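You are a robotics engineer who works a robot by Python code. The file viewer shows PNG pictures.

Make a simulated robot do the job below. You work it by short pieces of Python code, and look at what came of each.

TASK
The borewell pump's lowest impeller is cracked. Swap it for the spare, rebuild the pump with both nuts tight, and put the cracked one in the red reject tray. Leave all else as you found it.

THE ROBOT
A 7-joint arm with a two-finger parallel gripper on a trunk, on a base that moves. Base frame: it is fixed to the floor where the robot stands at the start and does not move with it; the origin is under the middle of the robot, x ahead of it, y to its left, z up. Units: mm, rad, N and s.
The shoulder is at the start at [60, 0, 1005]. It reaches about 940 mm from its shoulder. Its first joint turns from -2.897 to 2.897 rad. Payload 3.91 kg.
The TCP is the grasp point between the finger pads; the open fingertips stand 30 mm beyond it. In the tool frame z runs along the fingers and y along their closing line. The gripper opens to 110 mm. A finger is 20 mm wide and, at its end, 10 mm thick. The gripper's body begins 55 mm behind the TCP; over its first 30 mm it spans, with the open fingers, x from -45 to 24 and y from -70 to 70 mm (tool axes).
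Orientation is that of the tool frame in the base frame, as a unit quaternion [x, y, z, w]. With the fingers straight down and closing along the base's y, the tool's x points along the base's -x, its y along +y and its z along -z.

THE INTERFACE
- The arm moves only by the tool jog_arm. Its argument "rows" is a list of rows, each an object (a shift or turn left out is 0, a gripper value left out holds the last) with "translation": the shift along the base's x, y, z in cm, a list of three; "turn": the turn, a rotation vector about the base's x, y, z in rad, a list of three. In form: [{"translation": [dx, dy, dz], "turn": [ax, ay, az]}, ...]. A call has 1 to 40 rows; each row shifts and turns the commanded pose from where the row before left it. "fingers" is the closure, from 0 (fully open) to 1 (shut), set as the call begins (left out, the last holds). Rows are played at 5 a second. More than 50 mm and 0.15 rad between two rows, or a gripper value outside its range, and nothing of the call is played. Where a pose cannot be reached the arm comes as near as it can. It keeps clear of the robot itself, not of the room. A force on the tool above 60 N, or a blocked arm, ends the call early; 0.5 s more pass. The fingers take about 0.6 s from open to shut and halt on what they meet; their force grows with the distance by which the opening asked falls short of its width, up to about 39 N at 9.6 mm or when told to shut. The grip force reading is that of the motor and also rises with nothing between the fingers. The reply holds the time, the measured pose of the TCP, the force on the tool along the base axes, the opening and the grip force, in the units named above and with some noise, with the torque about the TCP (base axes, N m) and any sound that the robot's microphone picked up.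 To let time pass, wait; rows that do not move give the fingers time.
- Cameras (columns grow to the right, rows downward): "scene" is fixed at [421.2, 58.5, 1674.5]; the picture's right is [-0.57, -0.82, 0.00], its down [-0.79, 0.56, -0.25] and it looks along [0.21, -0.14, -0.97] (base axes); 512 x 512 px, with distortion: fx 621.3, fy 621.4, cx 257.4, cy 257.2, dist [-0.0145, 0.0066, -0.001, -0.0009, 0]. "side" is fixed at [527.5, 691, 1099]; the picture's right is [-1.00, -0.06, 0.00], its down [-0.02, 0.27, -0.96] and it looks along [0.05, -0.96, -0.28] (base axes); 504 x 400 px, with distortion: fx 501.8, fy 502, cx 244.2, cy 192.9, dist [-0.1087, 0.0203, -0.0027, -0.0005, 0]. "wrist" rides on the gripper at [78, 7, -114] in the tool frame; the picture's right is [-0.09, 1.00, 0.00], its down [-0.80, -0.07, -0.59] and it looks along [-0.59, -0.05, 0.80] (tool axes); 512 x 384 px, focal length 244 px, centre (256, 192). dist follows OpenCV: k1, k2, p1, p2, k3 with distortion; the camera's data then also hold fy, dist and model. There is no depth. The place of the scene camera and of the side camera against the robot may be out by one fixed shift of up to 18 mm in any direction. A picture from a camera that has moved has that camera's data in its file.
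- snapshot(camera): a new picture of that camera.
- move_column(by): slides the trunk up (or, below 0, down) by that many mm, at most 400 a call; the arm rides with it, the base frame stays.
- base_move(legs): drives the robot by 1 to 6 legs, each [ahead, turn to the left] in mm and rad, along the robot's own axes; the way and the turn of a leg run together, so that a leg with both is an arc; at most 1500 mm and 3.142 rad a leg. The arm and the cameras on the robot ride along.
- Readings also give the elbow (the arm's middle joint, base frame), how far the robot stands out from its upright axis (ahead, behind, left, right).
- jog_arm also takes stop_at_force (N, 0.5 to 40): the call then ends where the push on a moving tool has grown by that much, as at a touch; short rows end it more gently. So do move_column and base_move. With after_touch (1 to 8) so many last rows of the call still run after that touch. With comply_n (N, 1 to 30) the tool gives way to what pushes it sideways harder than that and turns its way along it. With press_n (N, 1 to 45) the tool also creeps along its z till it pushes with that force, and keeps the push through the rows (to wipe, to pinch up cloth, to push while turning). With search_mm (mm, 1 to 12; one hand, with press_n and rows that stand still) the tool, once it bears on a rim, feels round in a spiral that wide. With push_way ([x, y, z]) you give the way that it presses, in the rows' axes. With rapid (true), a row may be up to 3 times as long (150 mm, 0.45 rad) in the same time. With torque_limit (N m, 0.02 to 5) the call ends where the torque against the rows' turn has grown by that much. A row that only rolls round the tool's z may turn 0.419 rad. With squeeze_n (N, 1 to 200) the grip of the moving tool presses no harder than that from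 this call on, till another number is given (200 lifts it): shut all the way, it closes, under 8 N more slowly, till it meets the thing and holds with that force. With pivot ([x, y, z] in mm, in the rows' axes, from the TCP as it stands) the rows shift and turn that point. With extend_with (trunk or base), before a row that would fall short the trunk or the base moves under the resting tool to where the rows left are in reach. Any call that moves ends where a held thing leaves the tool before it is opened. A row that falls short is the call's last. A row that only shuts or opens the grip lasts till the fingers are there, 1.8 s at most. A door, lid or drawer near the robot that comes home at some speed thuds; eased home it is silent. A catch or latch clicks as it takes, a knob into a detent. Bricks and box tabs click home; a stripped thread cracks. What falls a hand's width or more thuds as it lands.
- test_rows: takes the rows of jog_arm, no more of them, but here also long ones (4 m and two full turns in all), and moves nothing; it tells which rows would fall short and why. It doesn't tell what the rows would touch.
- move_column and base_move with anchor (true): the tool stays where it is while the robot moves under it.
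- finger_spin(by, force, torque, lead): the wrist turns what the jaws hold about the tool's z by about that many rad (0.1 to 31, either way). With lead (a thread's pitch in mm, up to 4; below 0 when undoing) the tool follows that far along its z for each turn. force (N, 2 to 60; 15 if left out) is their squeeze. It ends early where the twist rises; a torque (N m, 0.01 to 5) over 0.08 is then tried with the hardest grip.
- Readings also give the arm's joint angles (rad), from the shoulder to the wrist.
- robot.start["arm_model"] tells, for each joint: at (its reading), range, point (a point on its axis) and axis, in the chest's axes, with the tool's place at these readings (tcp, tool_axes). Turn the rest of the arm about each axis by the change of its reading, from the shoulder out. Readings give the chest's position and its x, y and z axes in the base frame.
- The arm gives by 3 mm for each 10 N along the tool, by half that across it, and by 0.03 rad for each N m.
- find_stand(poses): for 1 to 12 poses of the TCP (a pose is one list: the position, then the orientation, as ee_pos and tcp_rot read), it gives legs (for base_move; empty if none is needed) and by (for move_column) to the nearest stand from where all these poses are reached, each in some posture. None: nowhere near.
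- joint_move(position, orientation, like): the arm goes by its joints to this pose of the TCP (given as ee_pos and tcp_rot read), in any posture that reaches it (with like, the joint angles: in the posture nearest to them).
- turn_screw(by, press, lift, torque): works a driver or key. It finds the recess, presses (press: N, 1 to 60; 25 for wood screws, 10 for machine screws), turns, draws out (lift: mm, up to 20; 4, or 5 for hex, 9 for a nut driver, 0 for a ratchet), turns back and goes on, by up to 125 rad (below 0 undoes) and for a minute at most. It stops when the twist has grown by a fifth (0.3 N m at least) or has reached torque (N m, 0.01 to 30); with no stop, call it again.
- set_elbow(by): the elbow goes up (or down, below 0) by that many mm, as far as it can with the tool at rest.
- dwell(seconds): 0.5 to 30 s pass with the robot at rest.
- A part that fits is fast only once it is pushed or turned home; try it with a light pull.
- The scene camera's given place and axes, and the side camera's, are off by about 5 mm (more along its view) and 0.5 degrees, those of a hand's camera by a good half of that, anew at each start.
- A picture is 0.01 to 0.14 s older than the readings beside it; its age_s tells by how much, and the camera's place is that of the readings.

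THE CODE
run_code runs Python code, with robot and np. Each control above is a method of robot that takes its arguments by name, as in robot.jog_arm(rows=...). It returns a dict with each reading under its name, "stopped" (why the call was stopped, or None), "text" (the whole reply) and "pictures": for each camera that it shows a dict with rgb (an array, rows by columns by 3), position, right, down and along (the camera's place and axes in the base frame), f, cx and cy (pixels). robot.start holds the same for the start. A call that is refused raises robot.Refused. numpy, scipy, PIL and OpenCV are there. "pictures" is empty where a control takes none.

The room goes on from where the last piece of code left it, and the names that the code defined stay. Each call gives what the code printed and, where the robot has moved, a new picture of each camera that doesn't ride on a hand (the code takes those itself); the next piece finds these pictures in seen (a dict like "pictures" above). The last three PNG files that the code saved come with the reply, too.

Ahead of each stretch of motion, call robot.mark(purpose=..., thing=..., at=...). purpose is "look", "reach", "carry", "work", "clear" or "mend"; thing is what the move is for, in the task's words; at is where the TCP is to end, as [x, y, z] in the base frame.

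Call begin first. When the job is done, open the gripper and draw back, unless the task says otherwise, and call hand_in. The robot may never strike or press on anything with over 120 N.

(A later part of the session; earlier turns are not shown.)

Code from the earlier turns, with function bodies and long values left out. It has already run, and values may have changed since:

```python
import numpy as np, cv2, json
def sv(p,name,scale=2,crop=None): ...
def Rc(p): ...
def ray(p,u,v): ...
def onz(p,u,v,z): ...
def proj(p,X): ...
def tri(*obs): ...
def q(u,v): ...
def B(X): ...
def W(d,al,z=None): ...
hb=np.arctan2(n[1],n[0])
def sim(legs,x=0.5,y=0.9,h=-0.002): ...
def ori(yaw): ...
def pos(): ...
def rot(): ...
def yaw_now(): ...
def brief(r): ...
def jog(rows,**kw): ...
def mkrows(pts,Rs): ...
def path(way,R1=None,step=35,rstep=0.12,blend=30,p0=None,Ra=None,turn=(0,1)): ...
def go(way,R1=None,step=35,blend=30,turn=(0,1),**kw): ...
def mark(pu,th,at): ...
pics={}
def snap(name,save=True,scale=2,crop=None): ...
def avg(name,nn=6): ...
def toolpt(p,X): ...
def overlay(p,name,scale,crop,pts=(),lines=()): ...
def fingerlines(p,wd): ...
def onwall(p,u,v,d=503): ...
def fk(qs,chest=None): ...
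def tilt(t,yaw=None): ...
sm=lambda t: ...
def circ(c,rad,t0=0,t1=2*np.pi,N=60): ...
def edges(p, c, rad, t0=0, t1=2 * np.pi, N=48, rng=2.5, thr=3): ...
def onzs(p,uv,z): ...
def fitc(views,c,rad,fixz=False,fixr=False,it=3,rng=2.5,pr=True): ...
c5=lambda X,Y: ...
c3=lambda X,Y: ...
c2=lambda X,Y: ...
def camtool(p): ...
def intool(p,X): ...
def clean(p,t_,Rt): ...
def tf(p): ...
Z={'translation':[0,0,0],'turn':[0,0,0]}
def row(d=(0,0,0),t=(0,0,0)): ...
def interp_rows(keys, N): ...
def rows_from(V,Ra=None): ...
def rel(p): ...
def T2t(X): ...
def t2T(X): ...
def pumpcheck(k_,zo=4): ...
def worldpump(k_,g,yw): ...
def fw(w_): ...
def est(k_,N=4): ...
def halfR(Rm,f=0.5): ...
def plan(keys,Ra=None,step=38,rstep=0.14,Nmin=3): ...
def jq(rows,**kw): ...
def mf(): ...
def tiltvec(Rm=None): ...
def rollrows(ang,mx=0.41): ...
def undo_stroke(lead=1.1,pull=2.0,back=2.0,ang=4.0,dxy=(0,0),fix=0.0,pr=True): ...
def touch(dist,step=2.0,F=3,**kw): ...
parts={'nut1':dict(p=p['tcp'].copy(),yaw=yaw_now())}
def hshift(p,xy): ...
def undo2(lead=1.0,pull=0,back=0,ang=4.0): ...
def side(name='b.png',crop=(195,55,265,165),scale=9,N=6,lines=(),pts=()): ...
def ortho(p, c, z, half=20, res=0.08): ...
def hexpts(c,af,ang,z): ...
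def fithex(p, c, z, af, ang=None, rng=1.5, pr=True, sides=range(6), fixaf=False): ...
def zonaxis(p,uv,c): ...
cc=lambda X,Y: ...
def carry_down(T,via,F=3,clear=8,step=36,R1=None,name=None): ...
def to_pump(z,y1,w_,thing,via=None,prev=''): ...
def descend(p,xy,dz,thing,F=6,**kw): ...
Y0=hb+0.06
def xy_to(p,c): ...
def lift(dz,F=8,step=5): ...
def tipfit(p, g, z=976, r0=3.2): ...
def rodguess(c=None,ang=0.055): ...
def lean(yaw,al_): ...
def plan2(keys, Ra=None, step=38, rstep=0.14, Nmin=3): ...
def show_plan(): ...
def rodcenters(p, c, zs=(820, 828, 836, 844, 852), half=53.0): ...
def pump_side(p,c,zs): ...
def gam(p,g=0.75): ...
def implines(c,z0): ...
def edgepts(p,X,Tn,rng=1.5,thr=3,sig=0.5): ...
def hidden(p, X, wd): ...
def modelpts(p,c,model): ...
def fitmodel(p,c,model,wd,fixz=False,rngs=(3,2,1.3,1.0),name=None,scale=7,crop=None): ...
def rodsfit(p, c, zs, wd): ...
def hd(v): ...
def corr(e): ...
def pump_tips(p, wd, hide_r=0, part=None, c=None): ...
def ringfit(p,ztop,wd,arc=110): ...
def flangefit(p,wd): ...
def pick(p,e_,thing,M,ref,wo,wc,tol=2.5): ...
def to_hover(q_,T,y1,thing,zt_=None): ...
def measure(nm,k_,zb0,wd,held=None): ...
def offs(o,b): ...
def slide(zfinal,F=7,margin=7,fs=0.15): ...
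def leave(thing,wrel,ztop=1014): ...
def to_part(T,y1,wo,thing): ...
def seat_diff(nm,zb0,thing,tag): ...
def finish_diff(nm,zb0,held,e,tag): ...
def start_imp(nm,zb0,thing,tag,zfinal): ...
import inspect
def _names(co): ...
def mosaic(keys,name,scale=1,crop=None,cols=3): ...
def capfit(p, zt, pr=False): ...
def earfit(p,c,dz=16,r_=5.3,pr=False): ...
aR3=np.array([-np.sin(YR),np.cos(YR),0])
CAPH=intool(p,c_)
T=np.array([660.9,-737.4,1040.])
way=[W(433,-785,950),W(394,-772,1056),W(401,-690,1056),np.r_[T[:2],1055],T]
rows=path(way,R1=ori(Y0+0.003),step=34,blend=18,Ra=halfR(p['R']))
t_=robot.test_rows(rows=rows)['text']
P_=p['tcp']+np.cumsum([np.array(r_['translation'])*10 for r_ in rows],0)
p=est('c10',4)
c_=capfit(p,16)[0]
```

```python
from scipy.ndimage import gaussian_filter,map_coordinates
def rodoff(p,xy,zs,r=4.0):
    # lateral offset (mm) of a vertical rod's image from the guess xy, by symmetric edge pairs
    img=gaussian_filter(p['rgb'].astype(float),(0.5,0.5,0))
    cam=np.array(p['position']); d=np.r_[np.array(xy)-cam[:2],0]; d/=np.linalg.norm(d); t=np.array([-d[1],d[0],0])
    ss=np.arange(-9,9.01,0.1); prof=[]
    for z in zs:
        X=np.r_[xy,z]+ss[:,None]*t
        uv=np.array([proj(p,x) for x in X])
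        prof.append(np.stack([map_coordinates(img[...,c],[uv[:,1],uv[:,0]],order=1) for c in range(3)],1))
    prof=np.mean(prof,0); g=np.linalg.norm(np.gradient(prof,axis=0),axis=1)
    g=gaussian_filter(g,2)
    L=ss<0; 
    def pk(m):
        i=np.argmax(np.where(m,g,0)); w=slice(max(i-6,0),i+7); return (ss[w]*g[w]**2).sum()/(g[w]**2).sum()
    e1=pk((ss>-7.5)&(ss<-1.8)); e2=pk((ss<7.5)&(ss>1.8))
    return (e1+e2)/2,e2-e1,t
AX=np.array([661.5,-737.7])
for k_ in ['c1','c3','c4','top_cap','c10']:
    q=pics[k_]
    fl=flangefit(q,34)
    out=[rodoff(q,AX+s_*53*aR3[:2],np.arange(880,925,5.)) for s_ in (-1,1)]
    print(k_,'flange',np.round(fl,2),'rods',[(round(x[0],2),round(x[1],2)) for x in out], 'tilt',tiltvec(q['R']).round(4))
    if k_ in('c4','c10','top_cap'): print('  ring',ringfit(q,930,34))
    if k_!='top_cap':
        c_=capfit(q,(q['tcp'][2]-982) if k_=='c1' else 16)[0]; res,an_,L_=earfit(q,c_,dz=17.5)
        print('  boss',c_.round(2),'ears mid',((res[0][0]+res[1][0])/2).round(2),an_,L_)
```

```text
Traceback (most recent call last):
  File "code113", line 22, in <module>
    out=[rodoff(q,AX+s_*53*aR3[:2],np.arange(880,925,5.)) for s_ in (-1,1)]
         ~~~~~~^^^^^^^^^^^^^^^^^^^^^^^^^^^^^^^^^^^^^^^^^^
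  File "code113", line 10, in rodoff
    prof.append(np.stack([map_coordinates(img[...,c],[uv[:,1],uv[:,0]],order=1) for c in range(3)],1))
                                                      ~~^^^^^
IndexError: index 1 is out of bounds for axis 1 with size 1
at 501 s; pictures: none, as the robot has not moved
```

```python
def rodoff(p,xy,zs,r=4.0):
    img=gaussian_filter(p['rgb'].astype(float),(0.5,0.5,0))
    cam=np.array(p['position']); d=np.r_[np.array(xy)-cam[:2],0]; d/=np.linalg.norm(d); t=np.array([-d[1],d[0],0])
    ss=np.arange(-9,9.01,0.1); prof=[]
    for z in zs:
        X=np.r_[xy,z]+ss[:,None]*t
        uv=np.array(proj(p,X)).reshape(-1,2)
        prof.append(np.stack([map_coordinates(img[...,c],[uv[:,1],uv[:,0]],order=1) for c in range(3)],1))
    prof=np.mean(prof,0); g=np.linalg.norm(np.gradient(prof,axis=0),axis=1)
    g=gaussian_filter(g,2)
    def pk(m):
        i=np.argmax(np.where(m,g,0)); w=slice(max(i-6,0),i+7); return (ss[w]*g[w]**2).sum()/(g[w]**2).sum()
    e1=pk((ss>-7.5)&(ss<-1.8)); e2=pk((ss<7.5)&(ss>1.8))
    return (e1+e2)/2,e2-e1,t
for k_ in ['c1','c3','c4','top_cap','c10']:
    q=pics[k_]
    fl=flangefit(q,34)
    out=[rodoff(q,AX+s_*53*aR3[:2],np.arange(880,925,5.)) for s_ in (-1,1)]
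    print(k_,'flange',np.round(fl,2),'rods',[(round(x[0],2),round(x[1],2)) for x in out], 'tilt',tiltvec(q['R']).round(4))
    if k_ in('c4','c10','top_cap'): print('  ring',ringfit(q,930,34))
    if k_!='top_cap':
        c_=capfit(q,(q['tcp'][2]-982) if k_=='c1' else 16)[0]; res,an_,L_=earfit(q,c_,dz=17.5)
        print('  boss',c_.round(2),'ears mid',((res[0][0]+res[1][0])/2).round(2),an_,L_)
print([x[2] for x in out])
```

```text
c1 flange [ 662.84 -737.9   810.  ] rods [(np.float64(2.62), np.float64(10.04)), (np.float64(-0.38), np.float64(6.5))] tilt [-0.0002 -0.0041  0.    ]
  boss [ 662.37 -738.33  981.76] ears mid [ 662.6  -738.18  964.26] -0.3250738805089055 105.04828813512644
c3 flange [ 663.03 -737.8   810.  ] rods [(np.float64(0.91), np.float64(6.62)), (np.float64(-0.3), np.float64(6.8))] tilt [ 0.0017 -0.0058  0.    ]
  boss [ 662.73 -737.9   981.77] ears mid [ 662.55 -737.64  964.27] -0.32936081812391005 104.7351938285499
c4 flange [ 662.57 -738.7   810.  ] rods [(np.float64(-0.0), np.float64(6.59)), (np.float64(-0.96), np.float64(6.71))] tilt [-0.0012 -0.0041  0.    ]
  ring [ 660.8023628  -738.11062114  930.        ]
  boss [ 662.45 -737.96 1026.51] ears mid [ 661.41 -737.33 1009.01] -0.3284896422541943 105.45987818325605
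top_cap flange [ 663.32 -737.43  810.  ] rods [(np.float64(0.66), np.float64(7.52)), (np.float64(-0.1), np.float64(6.59))] tilt [ 0.0008 -0.0047  0.    ]
  ring [ 661.6833499  -736.75167524  930.        ]
c10 flange [ 663.34 -736.53  810.  ] rods [(np.float64(1.68), np.float64(6.84)), (np.float64(0.8), np.float64(6.8))] tilt [-0.0001  0.0043  0.    ]
  ring [ 661.45988677 -735.89492413  930.        ]
  boss [ 660.76 -736.54 1024.5 ] ears mid [ 659.83 -735.77 1007.  ] -0.3211308474129382 105.56362208429141
[array([0.82494853, 0.56520785, 0.        ]), array([-0.21418094,  0.976794  ,  0.        ])]
at 501 s; pictures: none, as the robot has not moved
```

```python
REFR=np.array([0.91,-0.3]); REFF=np.array([663.03,-737.8]); REFB=np.array([662.73,-737.9])
def cap_off(q):
    out=[rodoff(q,AX+s_*53*aR3[:2],np.arange(870,915,5.)) for s_ in (-1,1)]
    A_=np.array([x[2][:2] for x in out]); d=np.linalg.solve(A_,np.array([x[0] for x in out])-REFR)
    df=flangefit(q,34)[:2]-REFF
    boss=toolpt(q,CAPH)
    c_=capfit(q,16)[0]; res,an_,L_=earfit(q,c_,dz=17.5)
    print('rods',d.round(2),[round(x[1],1) for x in out],'flange',df.round(2),'boss(model)',boss.round(2),'fit',c_.round(2),'an',round(an_,4),'tilt',tiltvec(q['R']).round(4))
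    return REFB+(d+df)/2-boss[:2]
for k_ in ['c3']:
    print([round(rodoff(pics[k_],AX+s_*53*aR3[:2],np.arange(870,915,5.))[0],2) for s_ in (-1,1)])
d_=cap_off(p); print(d_)
mark('carry','cap',np.r_[p['tcp'][:2]+d_,1023])
jog([row(np.r_[0.85*d_,-7],(0,0,-0.005)),row((0,0,-6)),row((0,0,-3.5))],stop_at_force=4)
p=est('c11',4); print(cap_off(p)); sv(p,'a.png',4,(130,10,382,230))
```

```text
[np.float64(0.96), np.float64(-0.21)]
rods [0.19 1.21] [np.float64(6.9), np.float64(6.7)] flange [0.31 1.27] boss(model) [ 661.48 -736.85 1023.53] fit [ 660.76 -736.54 1024.5 ] an -0.3211 tilt [-0.0001  0.0043  0.    ]
[1.50656183 0.19210875]
t 502.7 p [662.2, -737.8, 1021.7] B [ 405. -632.] q [0.155, 0.988, -0.001, -0.003] F [-0.7, -1.1, -5.6] T [-0.02, -0.02, -0.01] w 33.9 gf 39.7 stop None
    {"joints allow a turn about the tool's z of": [2.793, -3.491], 'stops so far': 1}
rods [0.52 0.38] [np.float64(6.9), np.float64(6.9)] flange [0.49 0.28] boss(model) [ 663.27 -737.88 1005.67] fit [ 662.74 -737.64 1006.58] an -0.3295 tilt [-0.0013  0.0057  0.    ]
[-0.03938203  0.31302795]
at 503 s; pictures: scene, side, a.png
```

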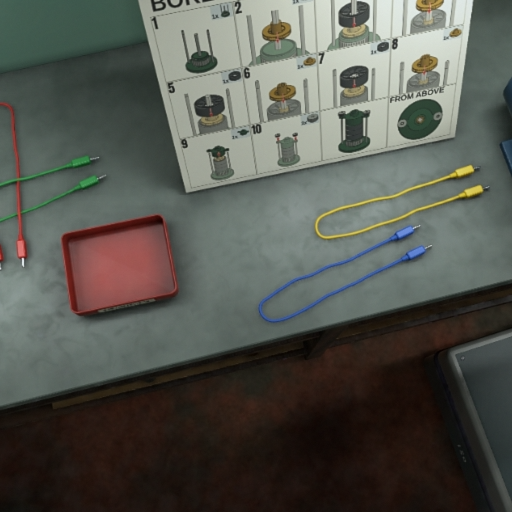

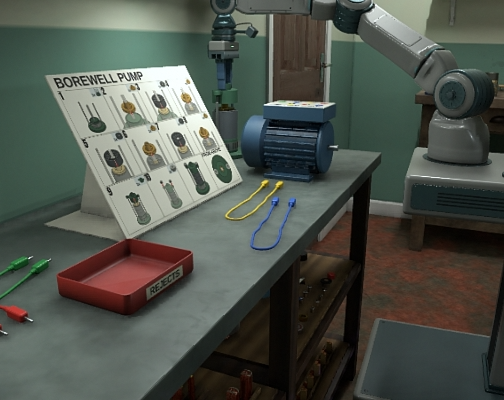

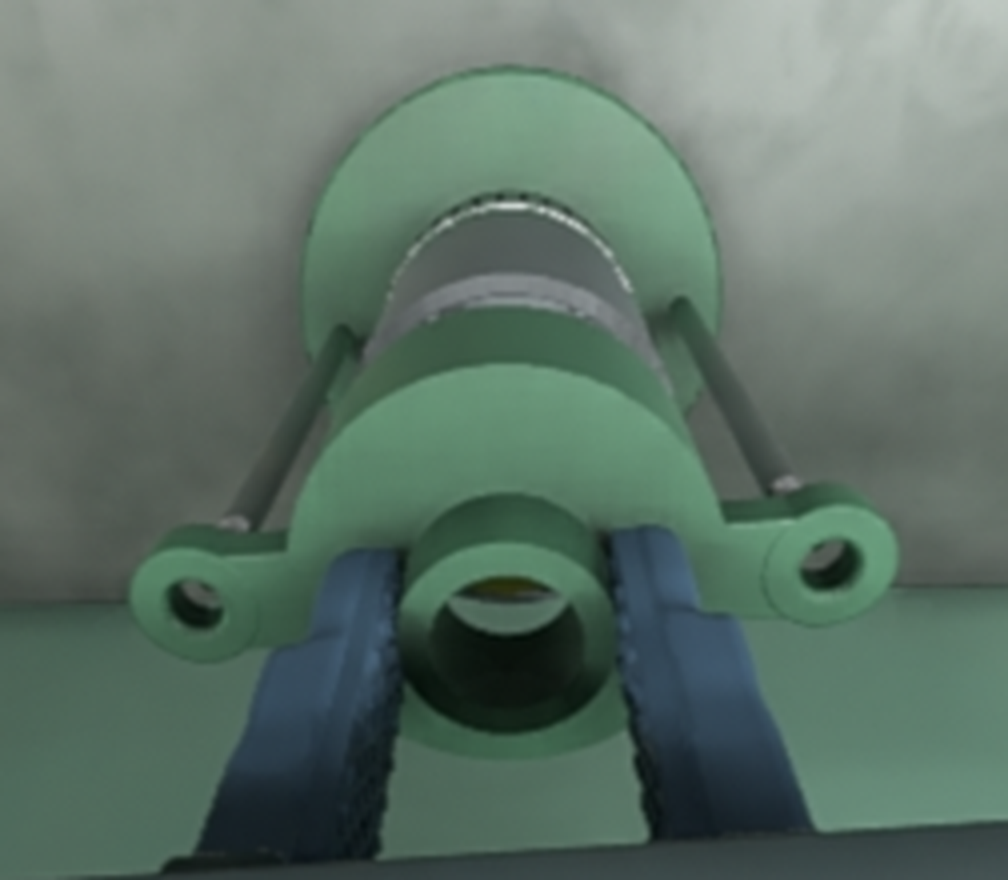

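```python
mark('carry','cap',[662.2,-737.8,997.5])
r=jog([row((0,0.15,-2.5))]+[row((0,0,-3))]*5+[row((0,0,-2))]*5,stop_at_force=6)
p=est('c12',4); print(cap_off(p)); mosaic(['c12','c3'],'a.png',3,(130,10,382,230))
```

```text
t 505.8 p [661.5, -736.5, 998.0] B [ 404. -631.] q [0.154, 0.988, -0.002, -0.003] F [-1.4, 0.0, -4.4] T [0.0, 0.01, 0.04] w 33.9 gf 39.1 stop stopped in row 11: the force on the tool changed by as much as was asked; the commanded pose now lies on the row's line, as far along as the tool got
    {"joints allow a turn about the tool's z of": [2.793, -3.491], 'stops so far': 1, 'stopped in row 11': "the force on the tool changed by as much as was asked; the commanded pose now lies on the row's line, as far along as the tool got"}
rods [-0.62  1.14] [np.float64(6.8), np.float64(6.9)] flange [-0.7   1.11] boss(model) [ 663.13 -736.75  981.48] fit [ 662.9  -736.6   981.84] an -0.3216 tilt [-0.0011  0.0059  0.    ]
[-1.0665307  -0.02444984]
at 506 s; pictures: scene, side, a.png
```

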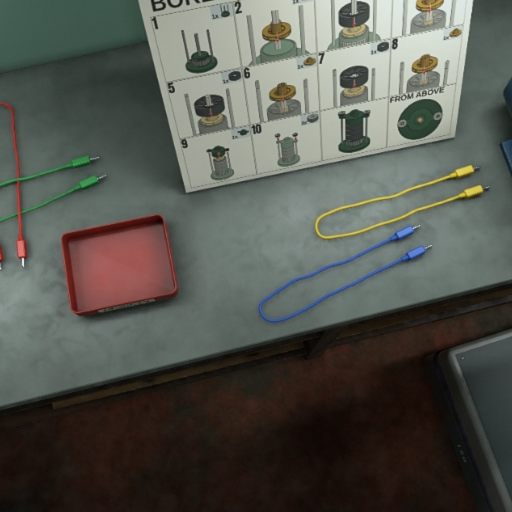

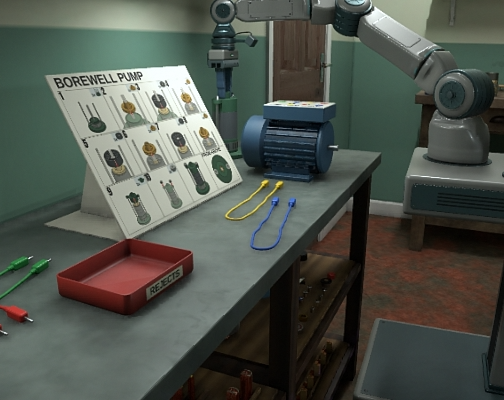

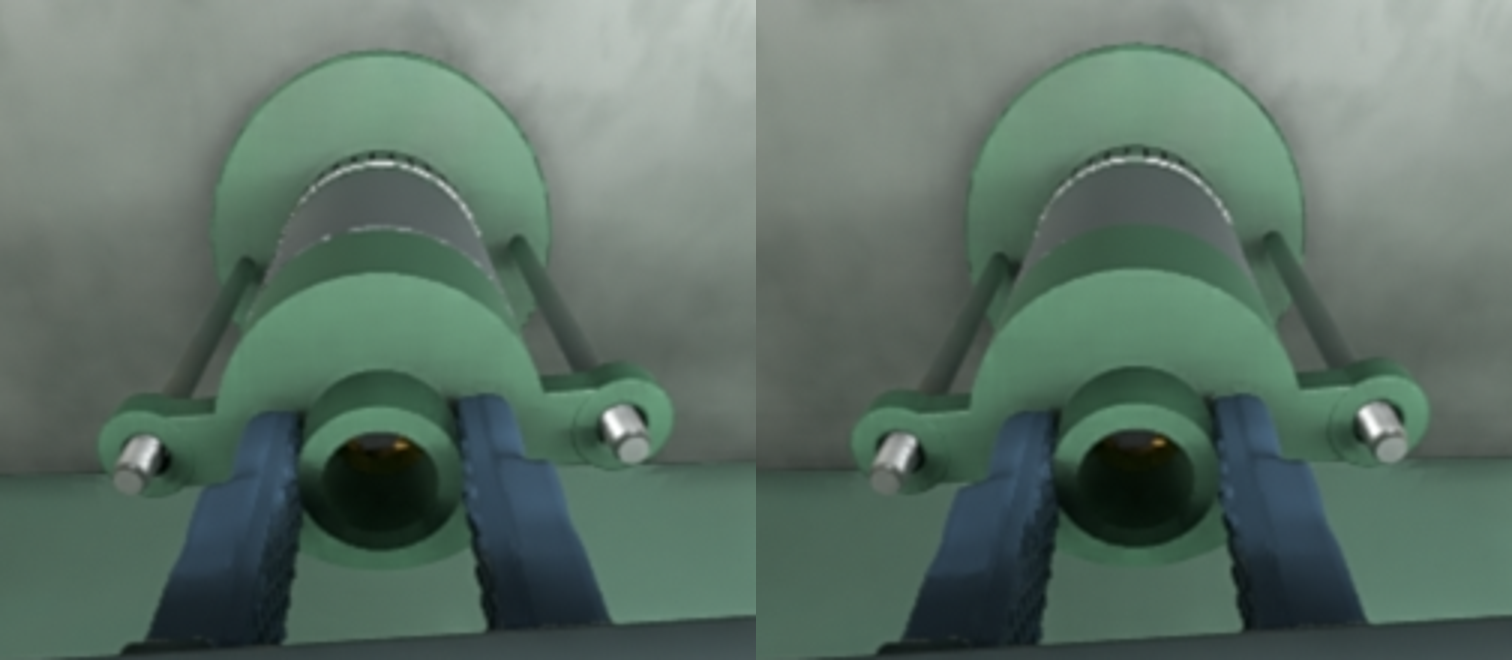

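```python
r=leave('cap',46,1028)
p=est('c13',5); 
c_=capfit(p,p['tcp'][2]-982,True)[0]; print(earfit(p,c_,dz=17.5)[1:], flangefit(p,46))
mosaic(['c13','c1'],'a.png',3.5,(150,10,362,200))
for k_ in ['l1','l2','w5','m1','k1','k12','l5','l6']: print(k_,pics[k_]['tcp'].round(1),round(tiltvec(pics[k_]['R'])[0],4))
```

```text
c [ 662.75 -736.99  981.58] B [ 405.3 -630.9] r 11.85 n [48] med 0.09
(np.float64(-0.336916456051529), np.float64(105.55250079691514)) [ 662.67472405 -737.11637772  810.        ]
l1 [ 678.8 -684.5 1025.9] -0.0006
l2 [ 679.1 -687.3  998.4] 0.0004
w5 [ 654.6 -774.6 1046.4] -0.0004
m1 [ 691.4 -736.7 1027.8] 0.0033
k1 [ 644.6 -788.  1020.9] 0.0066
k12 [ 509.4 -702.9  835.6] 0.0001
l5 [ 679.3 -689.5 1027.8] 0.0002
l6 [ 447.3 -680.4  832.5] -0.0012
at 507 s; pictures: scene, side, a.png
```

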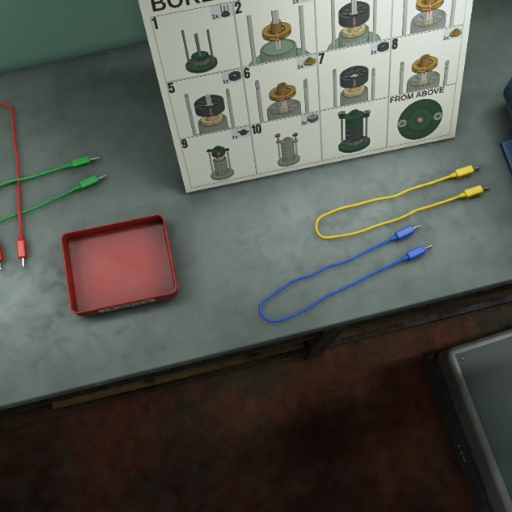

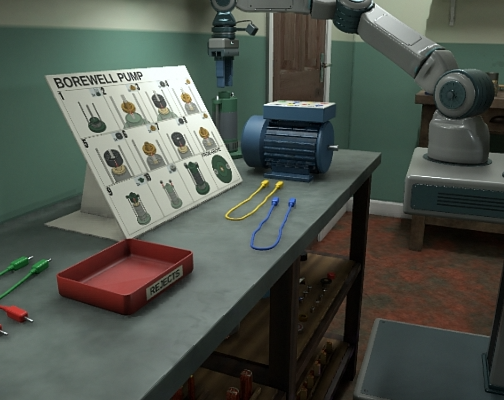

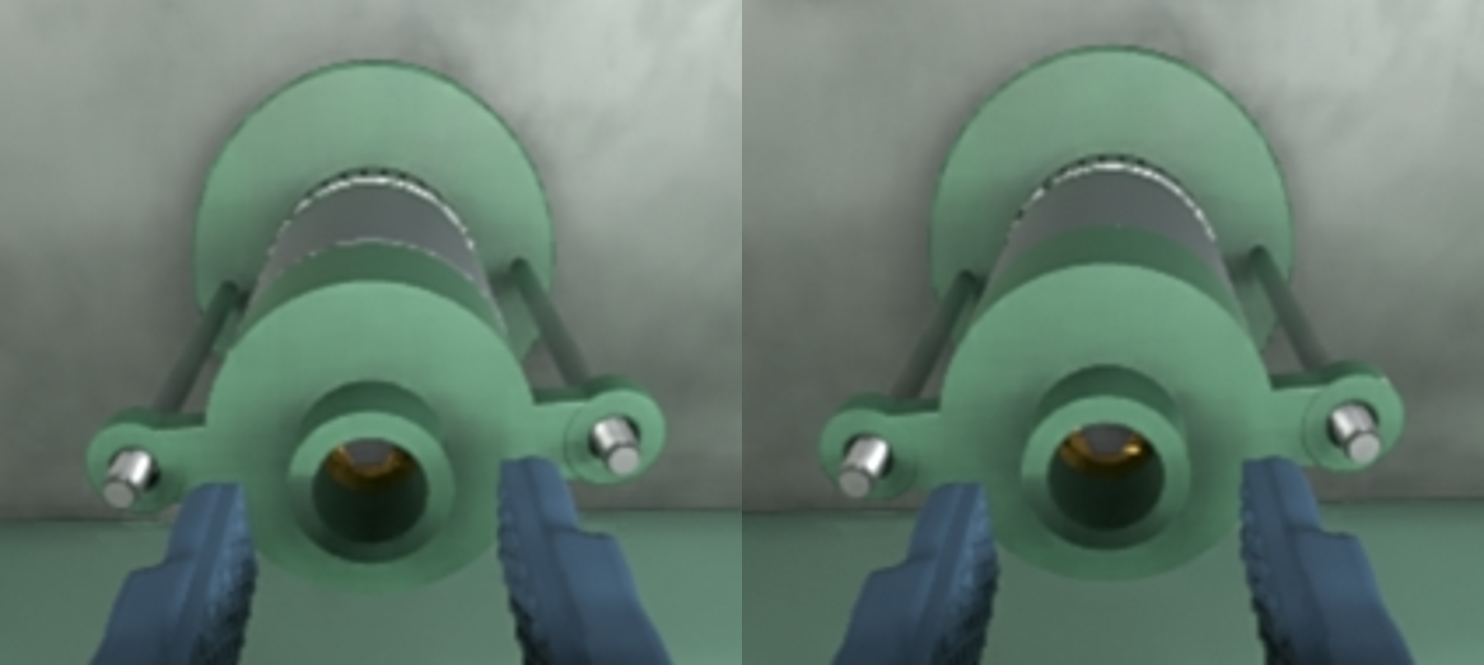

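```python
ks=['l1','l2','l4_0','l4_1','l5','l6','k1','k10','k11','k12','m6','m7']
def yawof(q):
    v_=q['R'].apply([0,1,0]); return np.arctan2(v_[1],v_[0])-np.pi/2
for k_ in ks+['k2','k3','k4','k5','k6','k7_0','k7_1','k8','k9','l3_0','l3_1','l3_2','l3_3']: print(k_,pics[k_]['tcp'].round(1),B(pics[k_]['tcp']),round((yawof(pics[k_])-hb+np.pi)%(2*np.pi)-np.pi,2),tiltvec(pics[k_]['R']).round(4))
mosaic(ks,'a.png',1.6,(136,40,376,230),cols=4)
```

```text
l1 [ 678.8 -684.5 1025.9] [ 401. -576.] -0.4 [-0.0006 -0.0004  0.    ]
l2 [ 679.1 -687.3  998.4] [ 403. -579.] -0.4 [ 0.0004  0.0011 -0.    ]
l4_0 [ 679.2 -687.8 1003.8] [ 403. -579.] 2.0 [ 0.0026  0.0041 -0.    ]
l4_1 [ 678.9 -688.1 1006.1] [ 403. -579.] 2.01 [ 0.0002  0.003  -0.    ]
l5 [ 679.3 -689.5 1027.8] [ 404. -581.] 2.0 [ 0.0002  0.0037 -0.    ]
l6 [ 447.3 -680.4  832.5] [ 184. -656.] 2.0 [-0.0012  0.0028  0.    ]
k1 [ 644.6 -788.  1020.9] [ 407. -685.] -1.99 [ 0.0066 -0.0034  0.    ]
k10 [ 644.2 -791.4 1025.2] [ 408. -688.] 2.0 [ 0.0048  0.0019 -0.    ]
k11 [ 509.4 -704.2  845.5] [ 250. -655.] 2.0 [-0.0002 -0.0012  0.    ]
k12 [ 509.4 -702.9  835.6] [ 250. -654.] 2.0 [ 0.0001 -0.0004  0.    ]
m6 [ 660.7 -737.3 1004.6] [ 404. -632.] -0.01 [-0.0026 -0.0138  0.    ]
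m7 [ 661.1 -736.  1006.3] [ 403. -631.] -0.01 [-0.0048 -0.0136  0.    ]
k2 [ 644.3 -788.5  999.2] [ 407. -686.] -1.99 [ 0.007  -0.0027  0.    ]
k3 [ 647.1 -788.1  999.5] [ 409. -684.] 0.01 [ 0.0092 -0.0051  0.    ]
k4 [ 645.5 -788.4 1000.2] [ 408. -685.] 2.01 [ 0.014   0.0044 -0.    ]
k5 [ 644.9 -789.4 1001.7] [ 408. -686.] 2.0 [ 0.0279  0.0028 -0.    ]
k6 [ 644.6 -789.5 1003.2] [ 407. -686.] 2.0 [ 0.0276  0.0027 -0.    ]
k7_0 [ 645.1 -790.1 1004.3] [ 408. -687.] 2.0 [ 0.0312  0.0057 -0.    ]
k7_1 [ 645.6 -789.5 1003.9] [ 408. -686.] 2.0 [ 0.0313  0.0102 -0.    ]
k8 [ 645.6 -790.1 1003.9] [ 408. -687.] 2.0 [ 0.0332  0.0087 -0.    ]
k9 [ 645.1 -789.  1008.7] [ 408. -686.] 2.01 [ 0.0066 -0.001   0.    ]
l3_0 [ 678.7 -688.  1000.2] [ 403. -579.] 2.0 [-0.003  -0.0013  0.    ]
l3_1 [ 678.  -687.8 1000.3] [ 402. -580.] 2.01 [ 0.0071  0.0058 -0.    ]
l3_2 [ 679.1 -688.7 1001.6] [ 403. -580.] 2.0 [ 0.0031  0.0003 -0.    ]
l3_3 [ 680.1 -688.1 1003.1] [ 404. -579.] 2.0 [ 0.001  -0.0034  0.    ]
at 507 s; pictures: a.png
```

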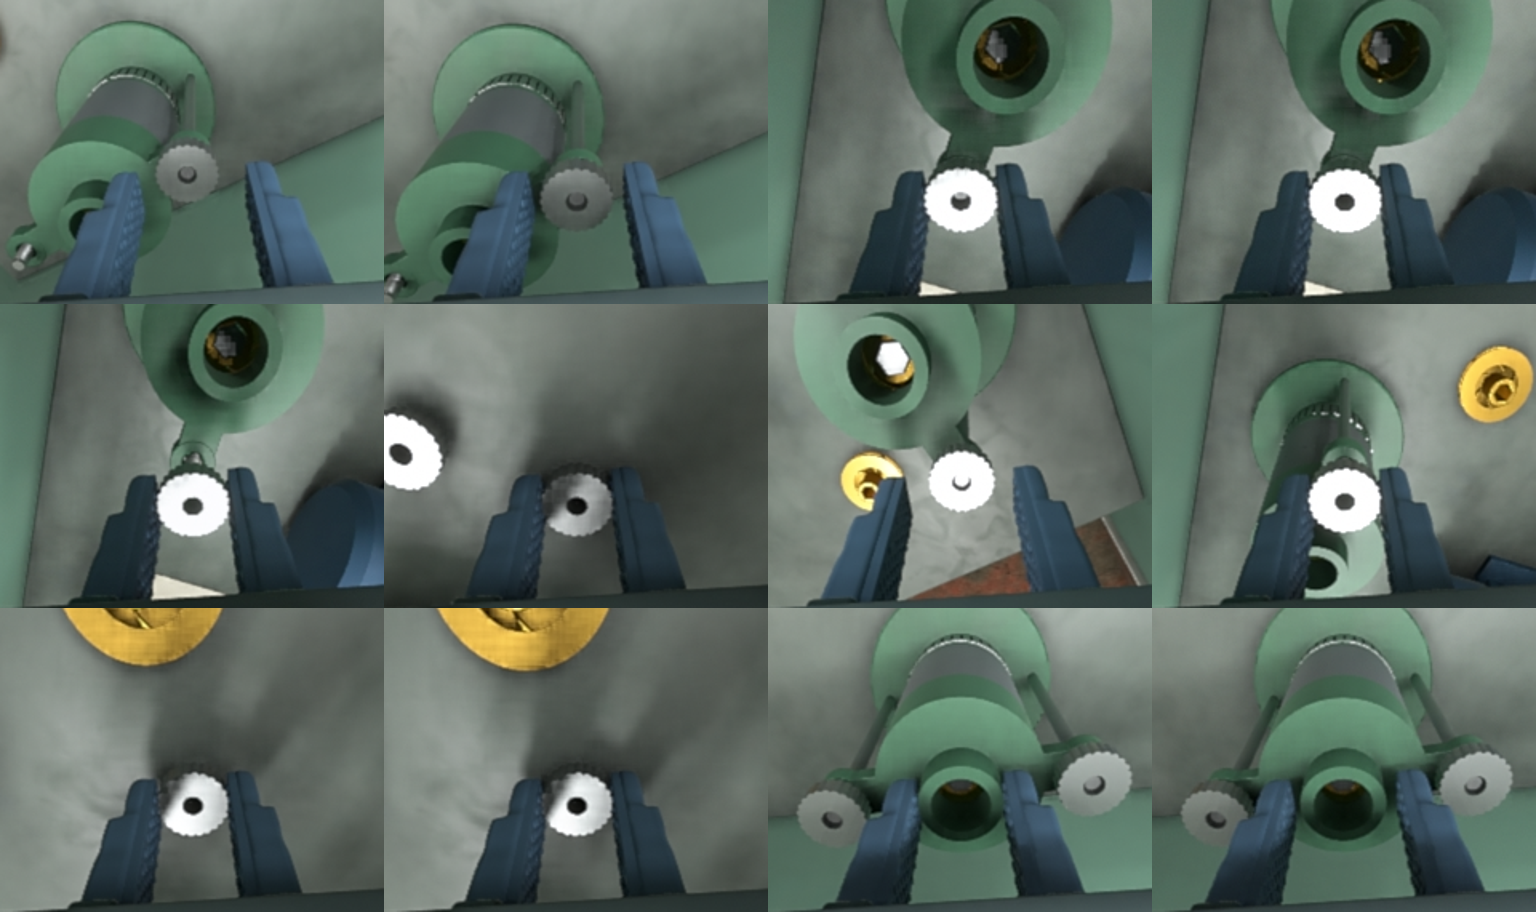

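```python
T=parts['nut1']['p']*[1,1,0]+np.array([0,-0.5,858.])
ok=to_part(T,hb+2.0,38,'first nut')
p=est('na1',4); sv(p,'a.png',2)
def nutfit(q,zt,r_=14.0,pr=False,**kw):
    return fitc([(q,)],toolpt(q,np.array([0.,0,zt])),r_,pr=pr,**(kw or dict(fixr=True)))
for k_,zt in [('k12',21),('l6',20),('l5',21),('l4_1',21),('k10',21),('na1',44)]:
    c_=nutfit(pics[k_],zt,pr=True)[0]; print(k_,intool(pics[k_],c_).round(2))
```

```text
t 512.9 p [509.3, -704.0, 857.3] B [ 250. -655.] q [0.729, -0.685, 0.002, -0.001] F [-1.0, -0.8, 0.0] T [0.02, -0.03, -0.01] w 37.7 gf 0.0 stop None
    {"joints allow a turn about the tool's z of": [4.538, -1.92], 'stops so far': 1}
26 [-2.176, -1.168, -1.738, 1.909, -1.236, 1.292, -1.091] [-0.001 -0.004  0.   ]
c [ 509.43 -703.79  813.47] B [ 250.3 -655.1] r 14.0 n [45] med 0.22
k12 [ 0.87  0.   22.14]
c [ 447.25 -680.25  811.84] B [ 183.8 -655.5] r 14.0 n [47] med 0.2
l6 [-0.22  0.03 20.67]
c [ 678.99 -690.03 1008.66] B [ 403.6 -581.2] r 14.0 n [48] med 0.2
l5 [ 0.54  0.24 19.16]
c [ 678.67 -688.85  987.31] B [ 402.8 -580.2] r 14.0 n [48] med 0.18
l4_1 [ 0.72  0.26 18.81]
c [ 644.07 -792.98 1004.75] B [ 408.1 -689.8] r 14.0 n [48] med 0.21
k10 [ 1.71  0.15 20.45]
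c [ 509.35 -704.13  814.07] B [ 250.4 -655.4] r 14.0 n [48] med 0.15
na1 [-0.52  0.73 44.1 ]
at 513 s; pictures: scene, side, a.png
```

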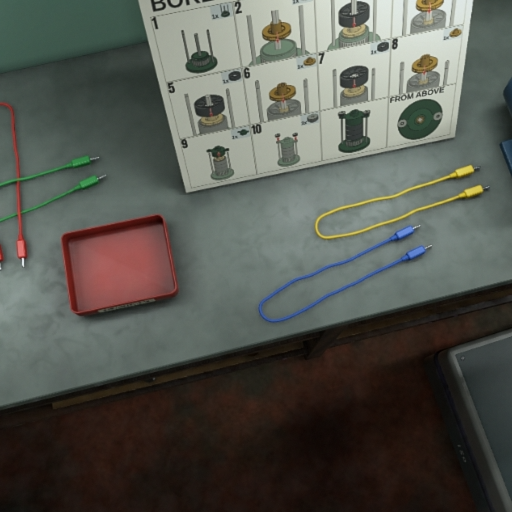

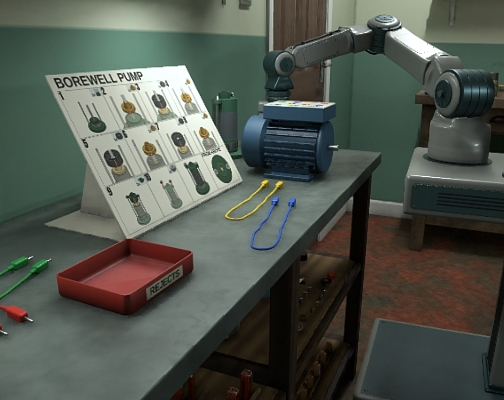

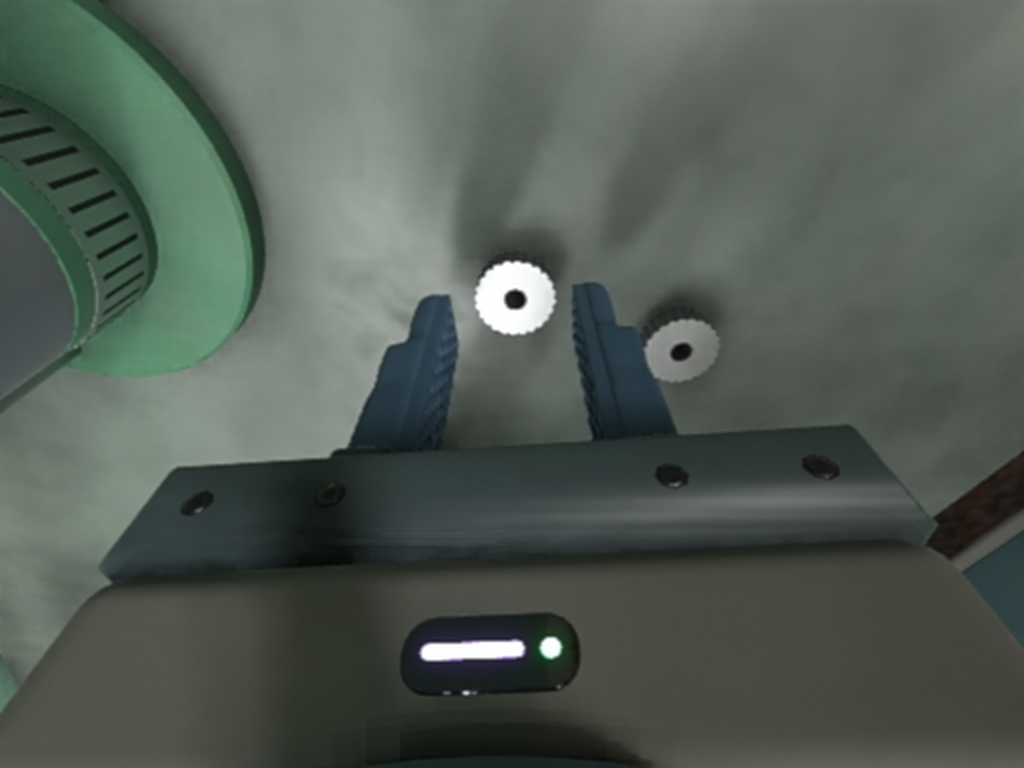

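```python
def nutz(q,z,g=None,pr=True):
    g=np.r_[q['tcp'][:2],z] if g is None else np.r_[g[:2],z]
    c_,r_=fitc([(q,)],g,14.1,fixz=True,pr=pr)
    return c_,r_
c_,r_=nutz(p,812.3,[509.4,-704]); e_=intool(p,c_)-np.array([0,0,21.]); print(e_)
r=descend(p,0.8*e_[:2],-e_[2],'first nut',F=5)
p=est('na2',4)
c_,r_=nutz(p,812.3,c_); print(intool(p,c_).round(2)); print(intool(p,nutfit(p,21,pr=True)[0]).round(2))
sv(p,'a.png',5,(186,100,326,220))
```

```text
c [ 509.37 -703.26  812.3 ] B [ 250.1 -654.6] r 14.16 n [48] med 0.19
[-1.39467738  0.65681485 24.86471113]
t 514.4 p [509.9, -702.3, 831.2] B [ 250. -654.] q [0.729, -0.685, 0.002, -0.001] F [0.8, 0.2, 0.6] T [-0.02, 0.0, -0.03] w 37.7 gf 0.0 stop None
    {"joints allow a turn about the tool's z of": [4.538, -1.92], 'stops so far': 1}
c [ 509.6  -702.88  812.3 ] B [ 250.2 -654.2] r 14.12 n [48] med 0.23
[ 0.08  1.   20.29]
c [ 509.59 -703.54  813.43] B [ 250.4 -654.8] r 14.0 n [48] med 0.22
[ 0.73  1.05 19.15]
at 514 s; pictures: scene, side, a.png
```

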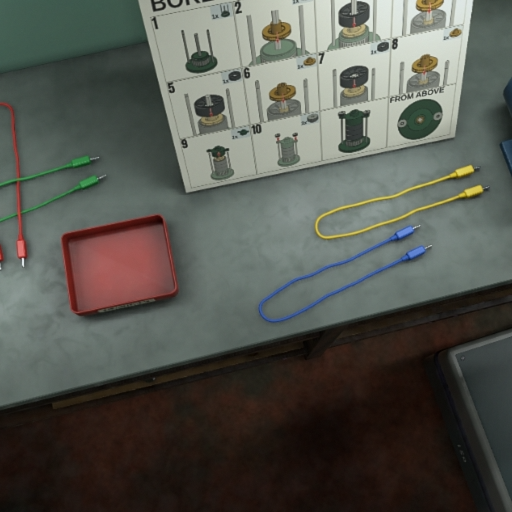

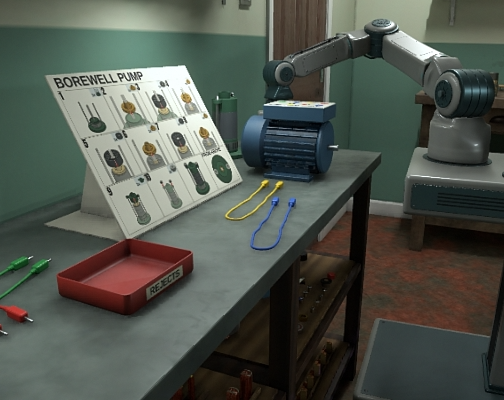

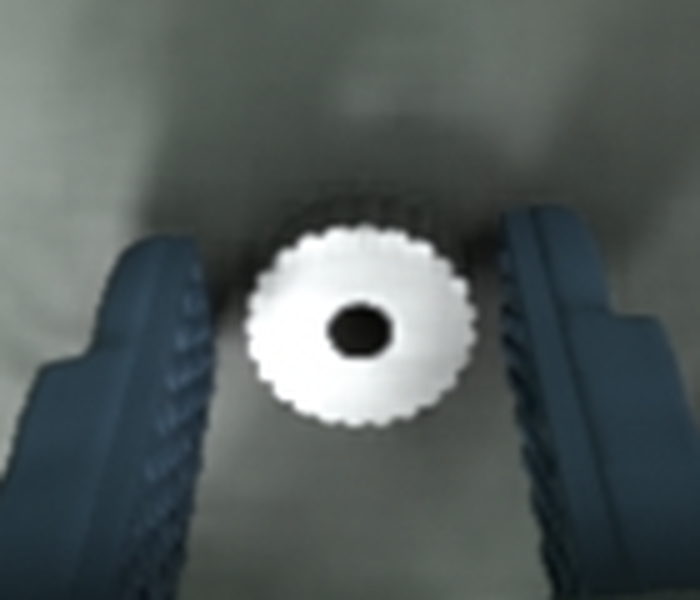

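```python
jog([row(hshift(p,(0,0.6))),Z,Z,Z],fingers=fw(22))
p=est('na3',4); c_,r_=nutz(p,812.3,c_); NH=intool(p,c_); print('held',NH.round(2))
T=np.array([644.6,-788.6,1029.])
way=[W(250,-655,880),W(305,-668,1025),W(375,-680,1036),T]
rows=path(way,R1=ori(hb+2.0),step=38,blend=30,Ra=halfR(p['R']))
t_=robot.test_rows(rows=rows)['text']; print(len(rows),t_[:300])
if 'every row' in t_:
    mark('carry','first nut',T)
    jog(rows)
    p=est('na4',5); mosaic(['na4','k10'],'a.png',4,(166,40,356,220))
    print(p['tcp'],tiltvec(p['R']),yaw_now()-hb, intool(p,nutfit(p,21,pr=True)[0]).round(2))
```

```text
t 515.6 p [509.7, -702.5, 831.3] B [ 250. -654.] q [0.729, -0.685, 0.002, -0.001] F [-0.7, -0.2, 0.4] T [0.01, -0.03, -0.01] w 27.0 gf 19.9 stop None
    {'mean force': [-0.27, 0.16, -0.29], "joints allow a turn about the tool's z of": [4.538, -1.92], 'stops so far': 1}
c [ 510.24 -702.86  812.3 ] B [ 250.8 -653.9] r 14.03 n [45] med 0.2
held [-0.09  0.16 20.39]
9 every row is in reach
t 517.9 p [644.4, -788.7, 1030.1] B [ 407. -686.] q [0.73, -0.684, 0.002, 0.0] F [0.1, -0.1, -0.4] T [0.01, 0.0, 0.02] w 27.0 gf 19.5 stop None
    {"joints allow a turn about the tool's z of": [4.712, -1.396], 'stops so far': 1}
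c [ 644.5  -790.55 1012.17] B [ 407.6 -687.4] r 14.0 n [48] med 0.21
[ 644.60159618 -789.4788594  1030.4534532 ] [-0.00200452 -0.00276166  0.        ] 2.0040917497385364 [ 1.03  0.22 18.29]
at 518 s; pictures: scene, side, a.png
```

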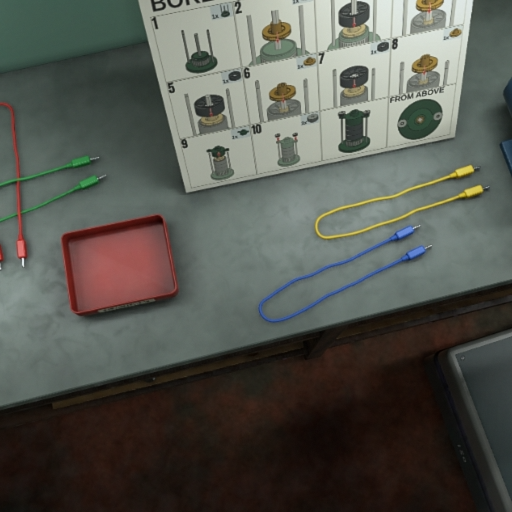

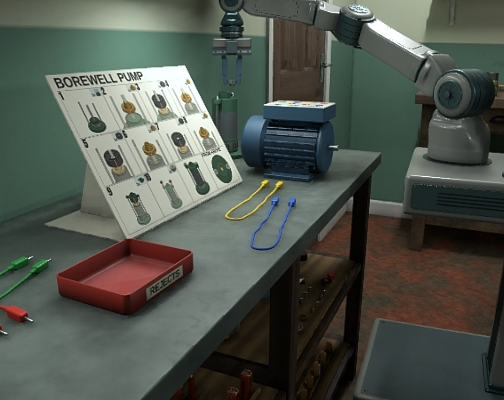

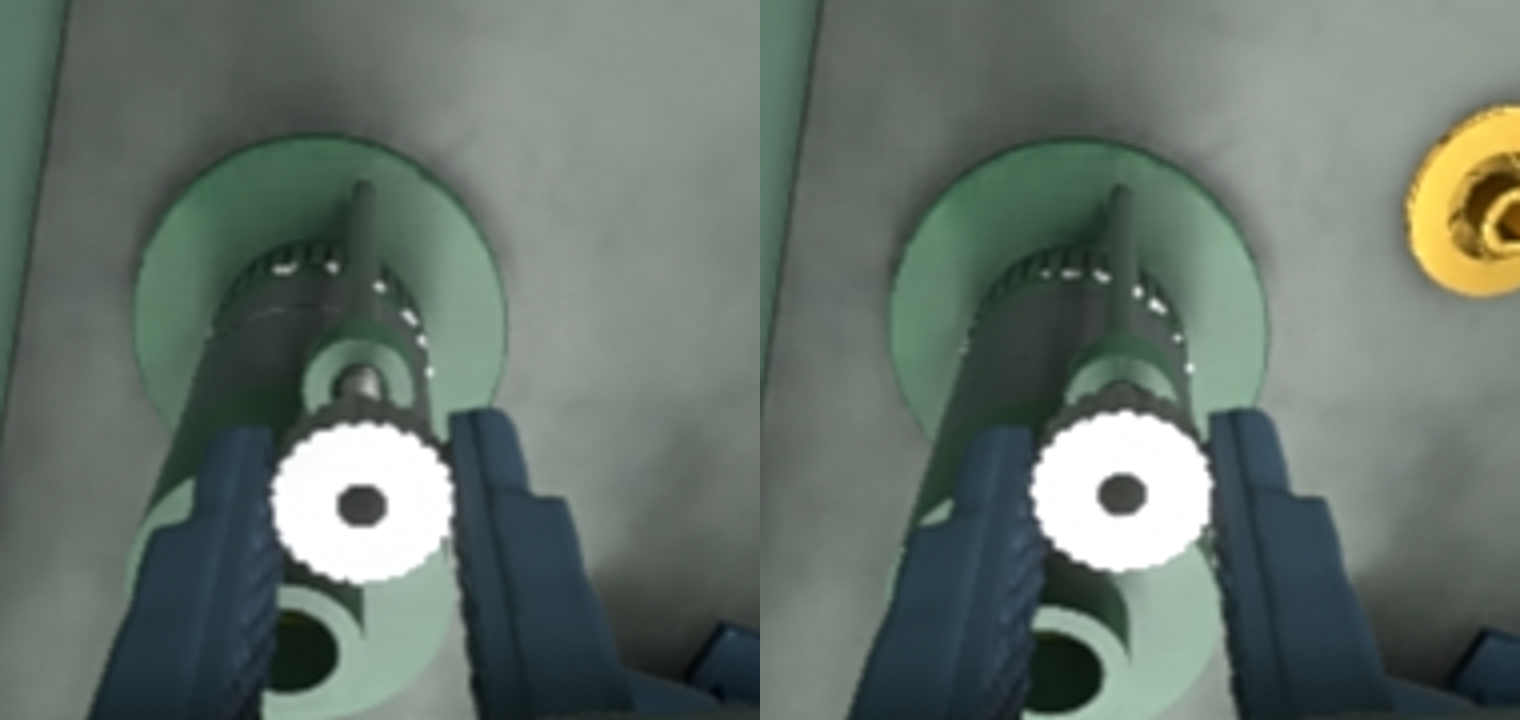

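```python
def flange2(q,wd=28,name=None):
    # whole rim; hidden parts are skipped by the model fit
    d=np.array(q['position'])[:2]-AX
    return fitmodel(q,(661.5,-737.7,810),[('c',65,0,45,100)],wd,fixz=True,rngs=(3,2,1.5,1),name=name,crop=(146,40,366,230),scale=4)
RR=AX-53*aR3[:2]; RL=AX+53*aR3[:2]
print(RR,RL)
for k_ in ['k4','k5','k6','k9','k10','na4']:
    q=pics[k_]; fl=flange2(q,name='a.png' if k_=='na4' else None)
    c_=nutfit(q,20)[0]; ct=intool(q,c_); ctrue=toolpt(q,ct+np.array([-1.1,-0.05,2.1]))
    ro=rodoff(q,RR,np.arange(825,860,4.))
    print(k_,'fl',fl[0].round(2),fl[1:],'nut',ctrue.round(2),'nut-fl',(ctrue-fl[0])[:2].round(2),'rod',round(ro[0],2),round(ro[1],1),'tilt',tiltvec(q['R']).round(4))
q=pics['na4']
print(fitmodel(q,(RR[0],RR[1],964.5),[('c',10.5,0,0,100)],28,fixz=True,rngs=(3,2,1.5,1),name='b.png',crop=(216,100,296,180),scale=10))
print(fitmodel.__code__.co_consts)
```

```text
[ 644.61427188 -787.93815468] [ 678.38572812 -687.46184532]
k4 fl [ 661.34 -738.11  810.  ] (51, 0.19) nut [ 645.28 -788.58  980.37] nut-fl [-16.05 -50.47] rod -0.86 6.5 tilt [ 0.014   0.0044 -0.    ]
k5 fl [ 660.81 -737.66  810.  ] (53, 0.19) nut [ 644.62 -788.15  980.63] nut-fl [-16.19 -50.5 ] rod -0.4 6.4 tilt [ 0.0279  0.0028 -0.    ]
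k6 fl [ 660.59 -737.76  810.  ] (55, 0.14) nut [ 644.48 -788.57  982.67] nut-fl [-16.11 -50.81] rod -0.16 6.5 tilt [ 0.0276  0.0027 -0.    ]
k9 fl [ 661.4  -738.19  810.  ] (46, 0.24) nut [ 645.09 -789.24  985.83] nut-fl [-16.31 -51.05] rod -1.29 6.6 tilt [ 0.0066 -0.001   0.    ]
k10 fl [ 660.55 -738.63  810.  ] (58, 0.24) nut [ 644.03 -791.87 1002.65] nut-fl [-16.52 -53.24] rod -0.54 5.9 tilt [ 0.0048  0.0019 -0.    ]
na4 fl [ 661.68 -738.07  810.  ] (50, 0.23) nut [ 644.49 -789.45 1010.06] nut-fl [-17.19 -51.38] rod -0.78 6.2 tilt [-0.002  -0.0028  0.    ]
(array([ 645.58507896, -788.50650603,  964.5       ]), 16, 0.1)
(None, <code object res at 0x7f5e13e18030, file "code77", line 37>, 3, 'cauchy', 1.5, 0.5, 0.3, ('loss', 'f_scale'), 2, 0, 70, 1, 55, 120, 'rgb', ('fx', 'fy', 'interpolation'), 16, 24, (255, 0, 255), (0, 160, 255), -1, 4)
at 518 s; pictures: none, as the robot has not moved
```

```python
NFR=np.array([-16.15,-50.6])
def nut_off(q,ref,held=None,wd=28):
    fl=flange2(q,wd)
    if held is None:
        ct=intool(q,nutfit(q,20)[0]); held=ct+np.array([-1.1,-0.05,2.1])
    c_=toolpt(q,held)
    d=fl[0][:2]+ref-c_[:2]
    print('nut',c_.round(2),'in tool',np.round(held,2),'fl',fl[0].round(2),fl[1:],'need',d.round(2),'tilt',tiltvec(q['R']).round(4))
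    return d,c_
mark('carry','first nut',[645.4,-788.6,1008])
jog([row((0.9,0.8,-8),-0.6*tiltvec(p['R'])),row((0,0,-6)),row((0,0,-3.5))],stop_at_force=3)
p=est('na5',5); d_,c_=nut_off(p,NFR)
```

```text
t 519.1 p [645.5, -788.4, 1013.2] B [ 408. -685.] q [0.73, -0.684, -0.002, 0.0] F [0.1, 0.3, -0.8] T [0.0, -0.02, -0.01] w 27.0 gf 19.4 stop None
    {"joints allow a turn about the tool's z of": [4.712, -1.396], 'stops so far': 1}
nut [ 646.4  -788.86  993.38] in tool [ 0.1   0.18 20.1 ] fl [ 662.93 -736.94  810.  ] (55, 0.25) need [0.38 1.32] tilt [ 0.0031  0.0033 -0.    ]
at 519 s; pictures: scene, side
```

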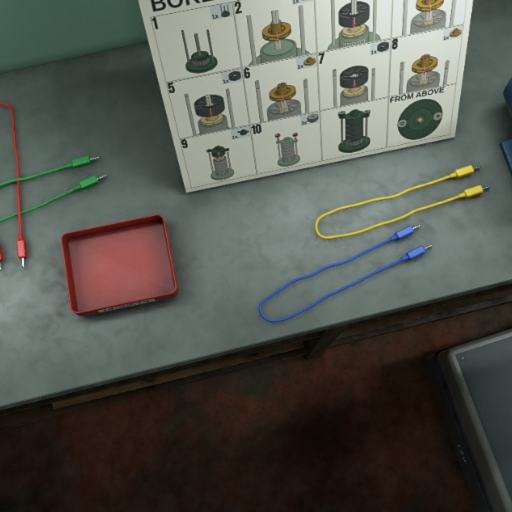

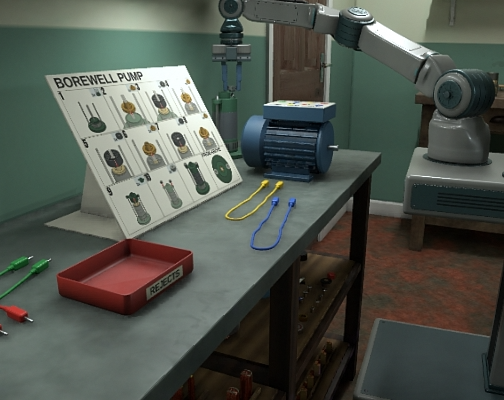

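```python
mosaic(['na5','k9','k4'],'a.png',4,(196,60,326,230))
for k_ in ['k4','k5','k6','k9','na4','na5']:
    q=pics[k_]
    ct=intool(q,nutfit(q,20)[0]); ctrue=toolpt(q,ct+np.array([-1.1,-0.05,2.1]))
    ro=rodoff(q,ctrue[:2],np.arange(900,935,4.))
    ro2=rodoff(q,ctrue[:2],np.arange(825,850,4.))
    print(k_,np.round(ro[:2],2),np.round(ro2[:2],2),ro[2].round(2))
```

```text
k4 [ 1.89 10.93] [-0.14  6.51] [-1.    0.01  0.  ]
k5 [-2.62  9.71] [-0.34  6.51] [-1.    0.02  0.  ]
k6 [-1.000e-02  1.492e+01] [-0.25  6.48] [-1.    0.02  0.  ]
k9 [-2.47 10.04] [-0.22  7.56] [-1.    0.02  0.  ]
na4 [-2.45 10.22] [0.32 3.99] [-1.    0.03  0.  ]
na5 [-0.09 14.77] [0.29 7.73] [-1.    0.02  0.  ]
at 519 s; pictures: a.png
```

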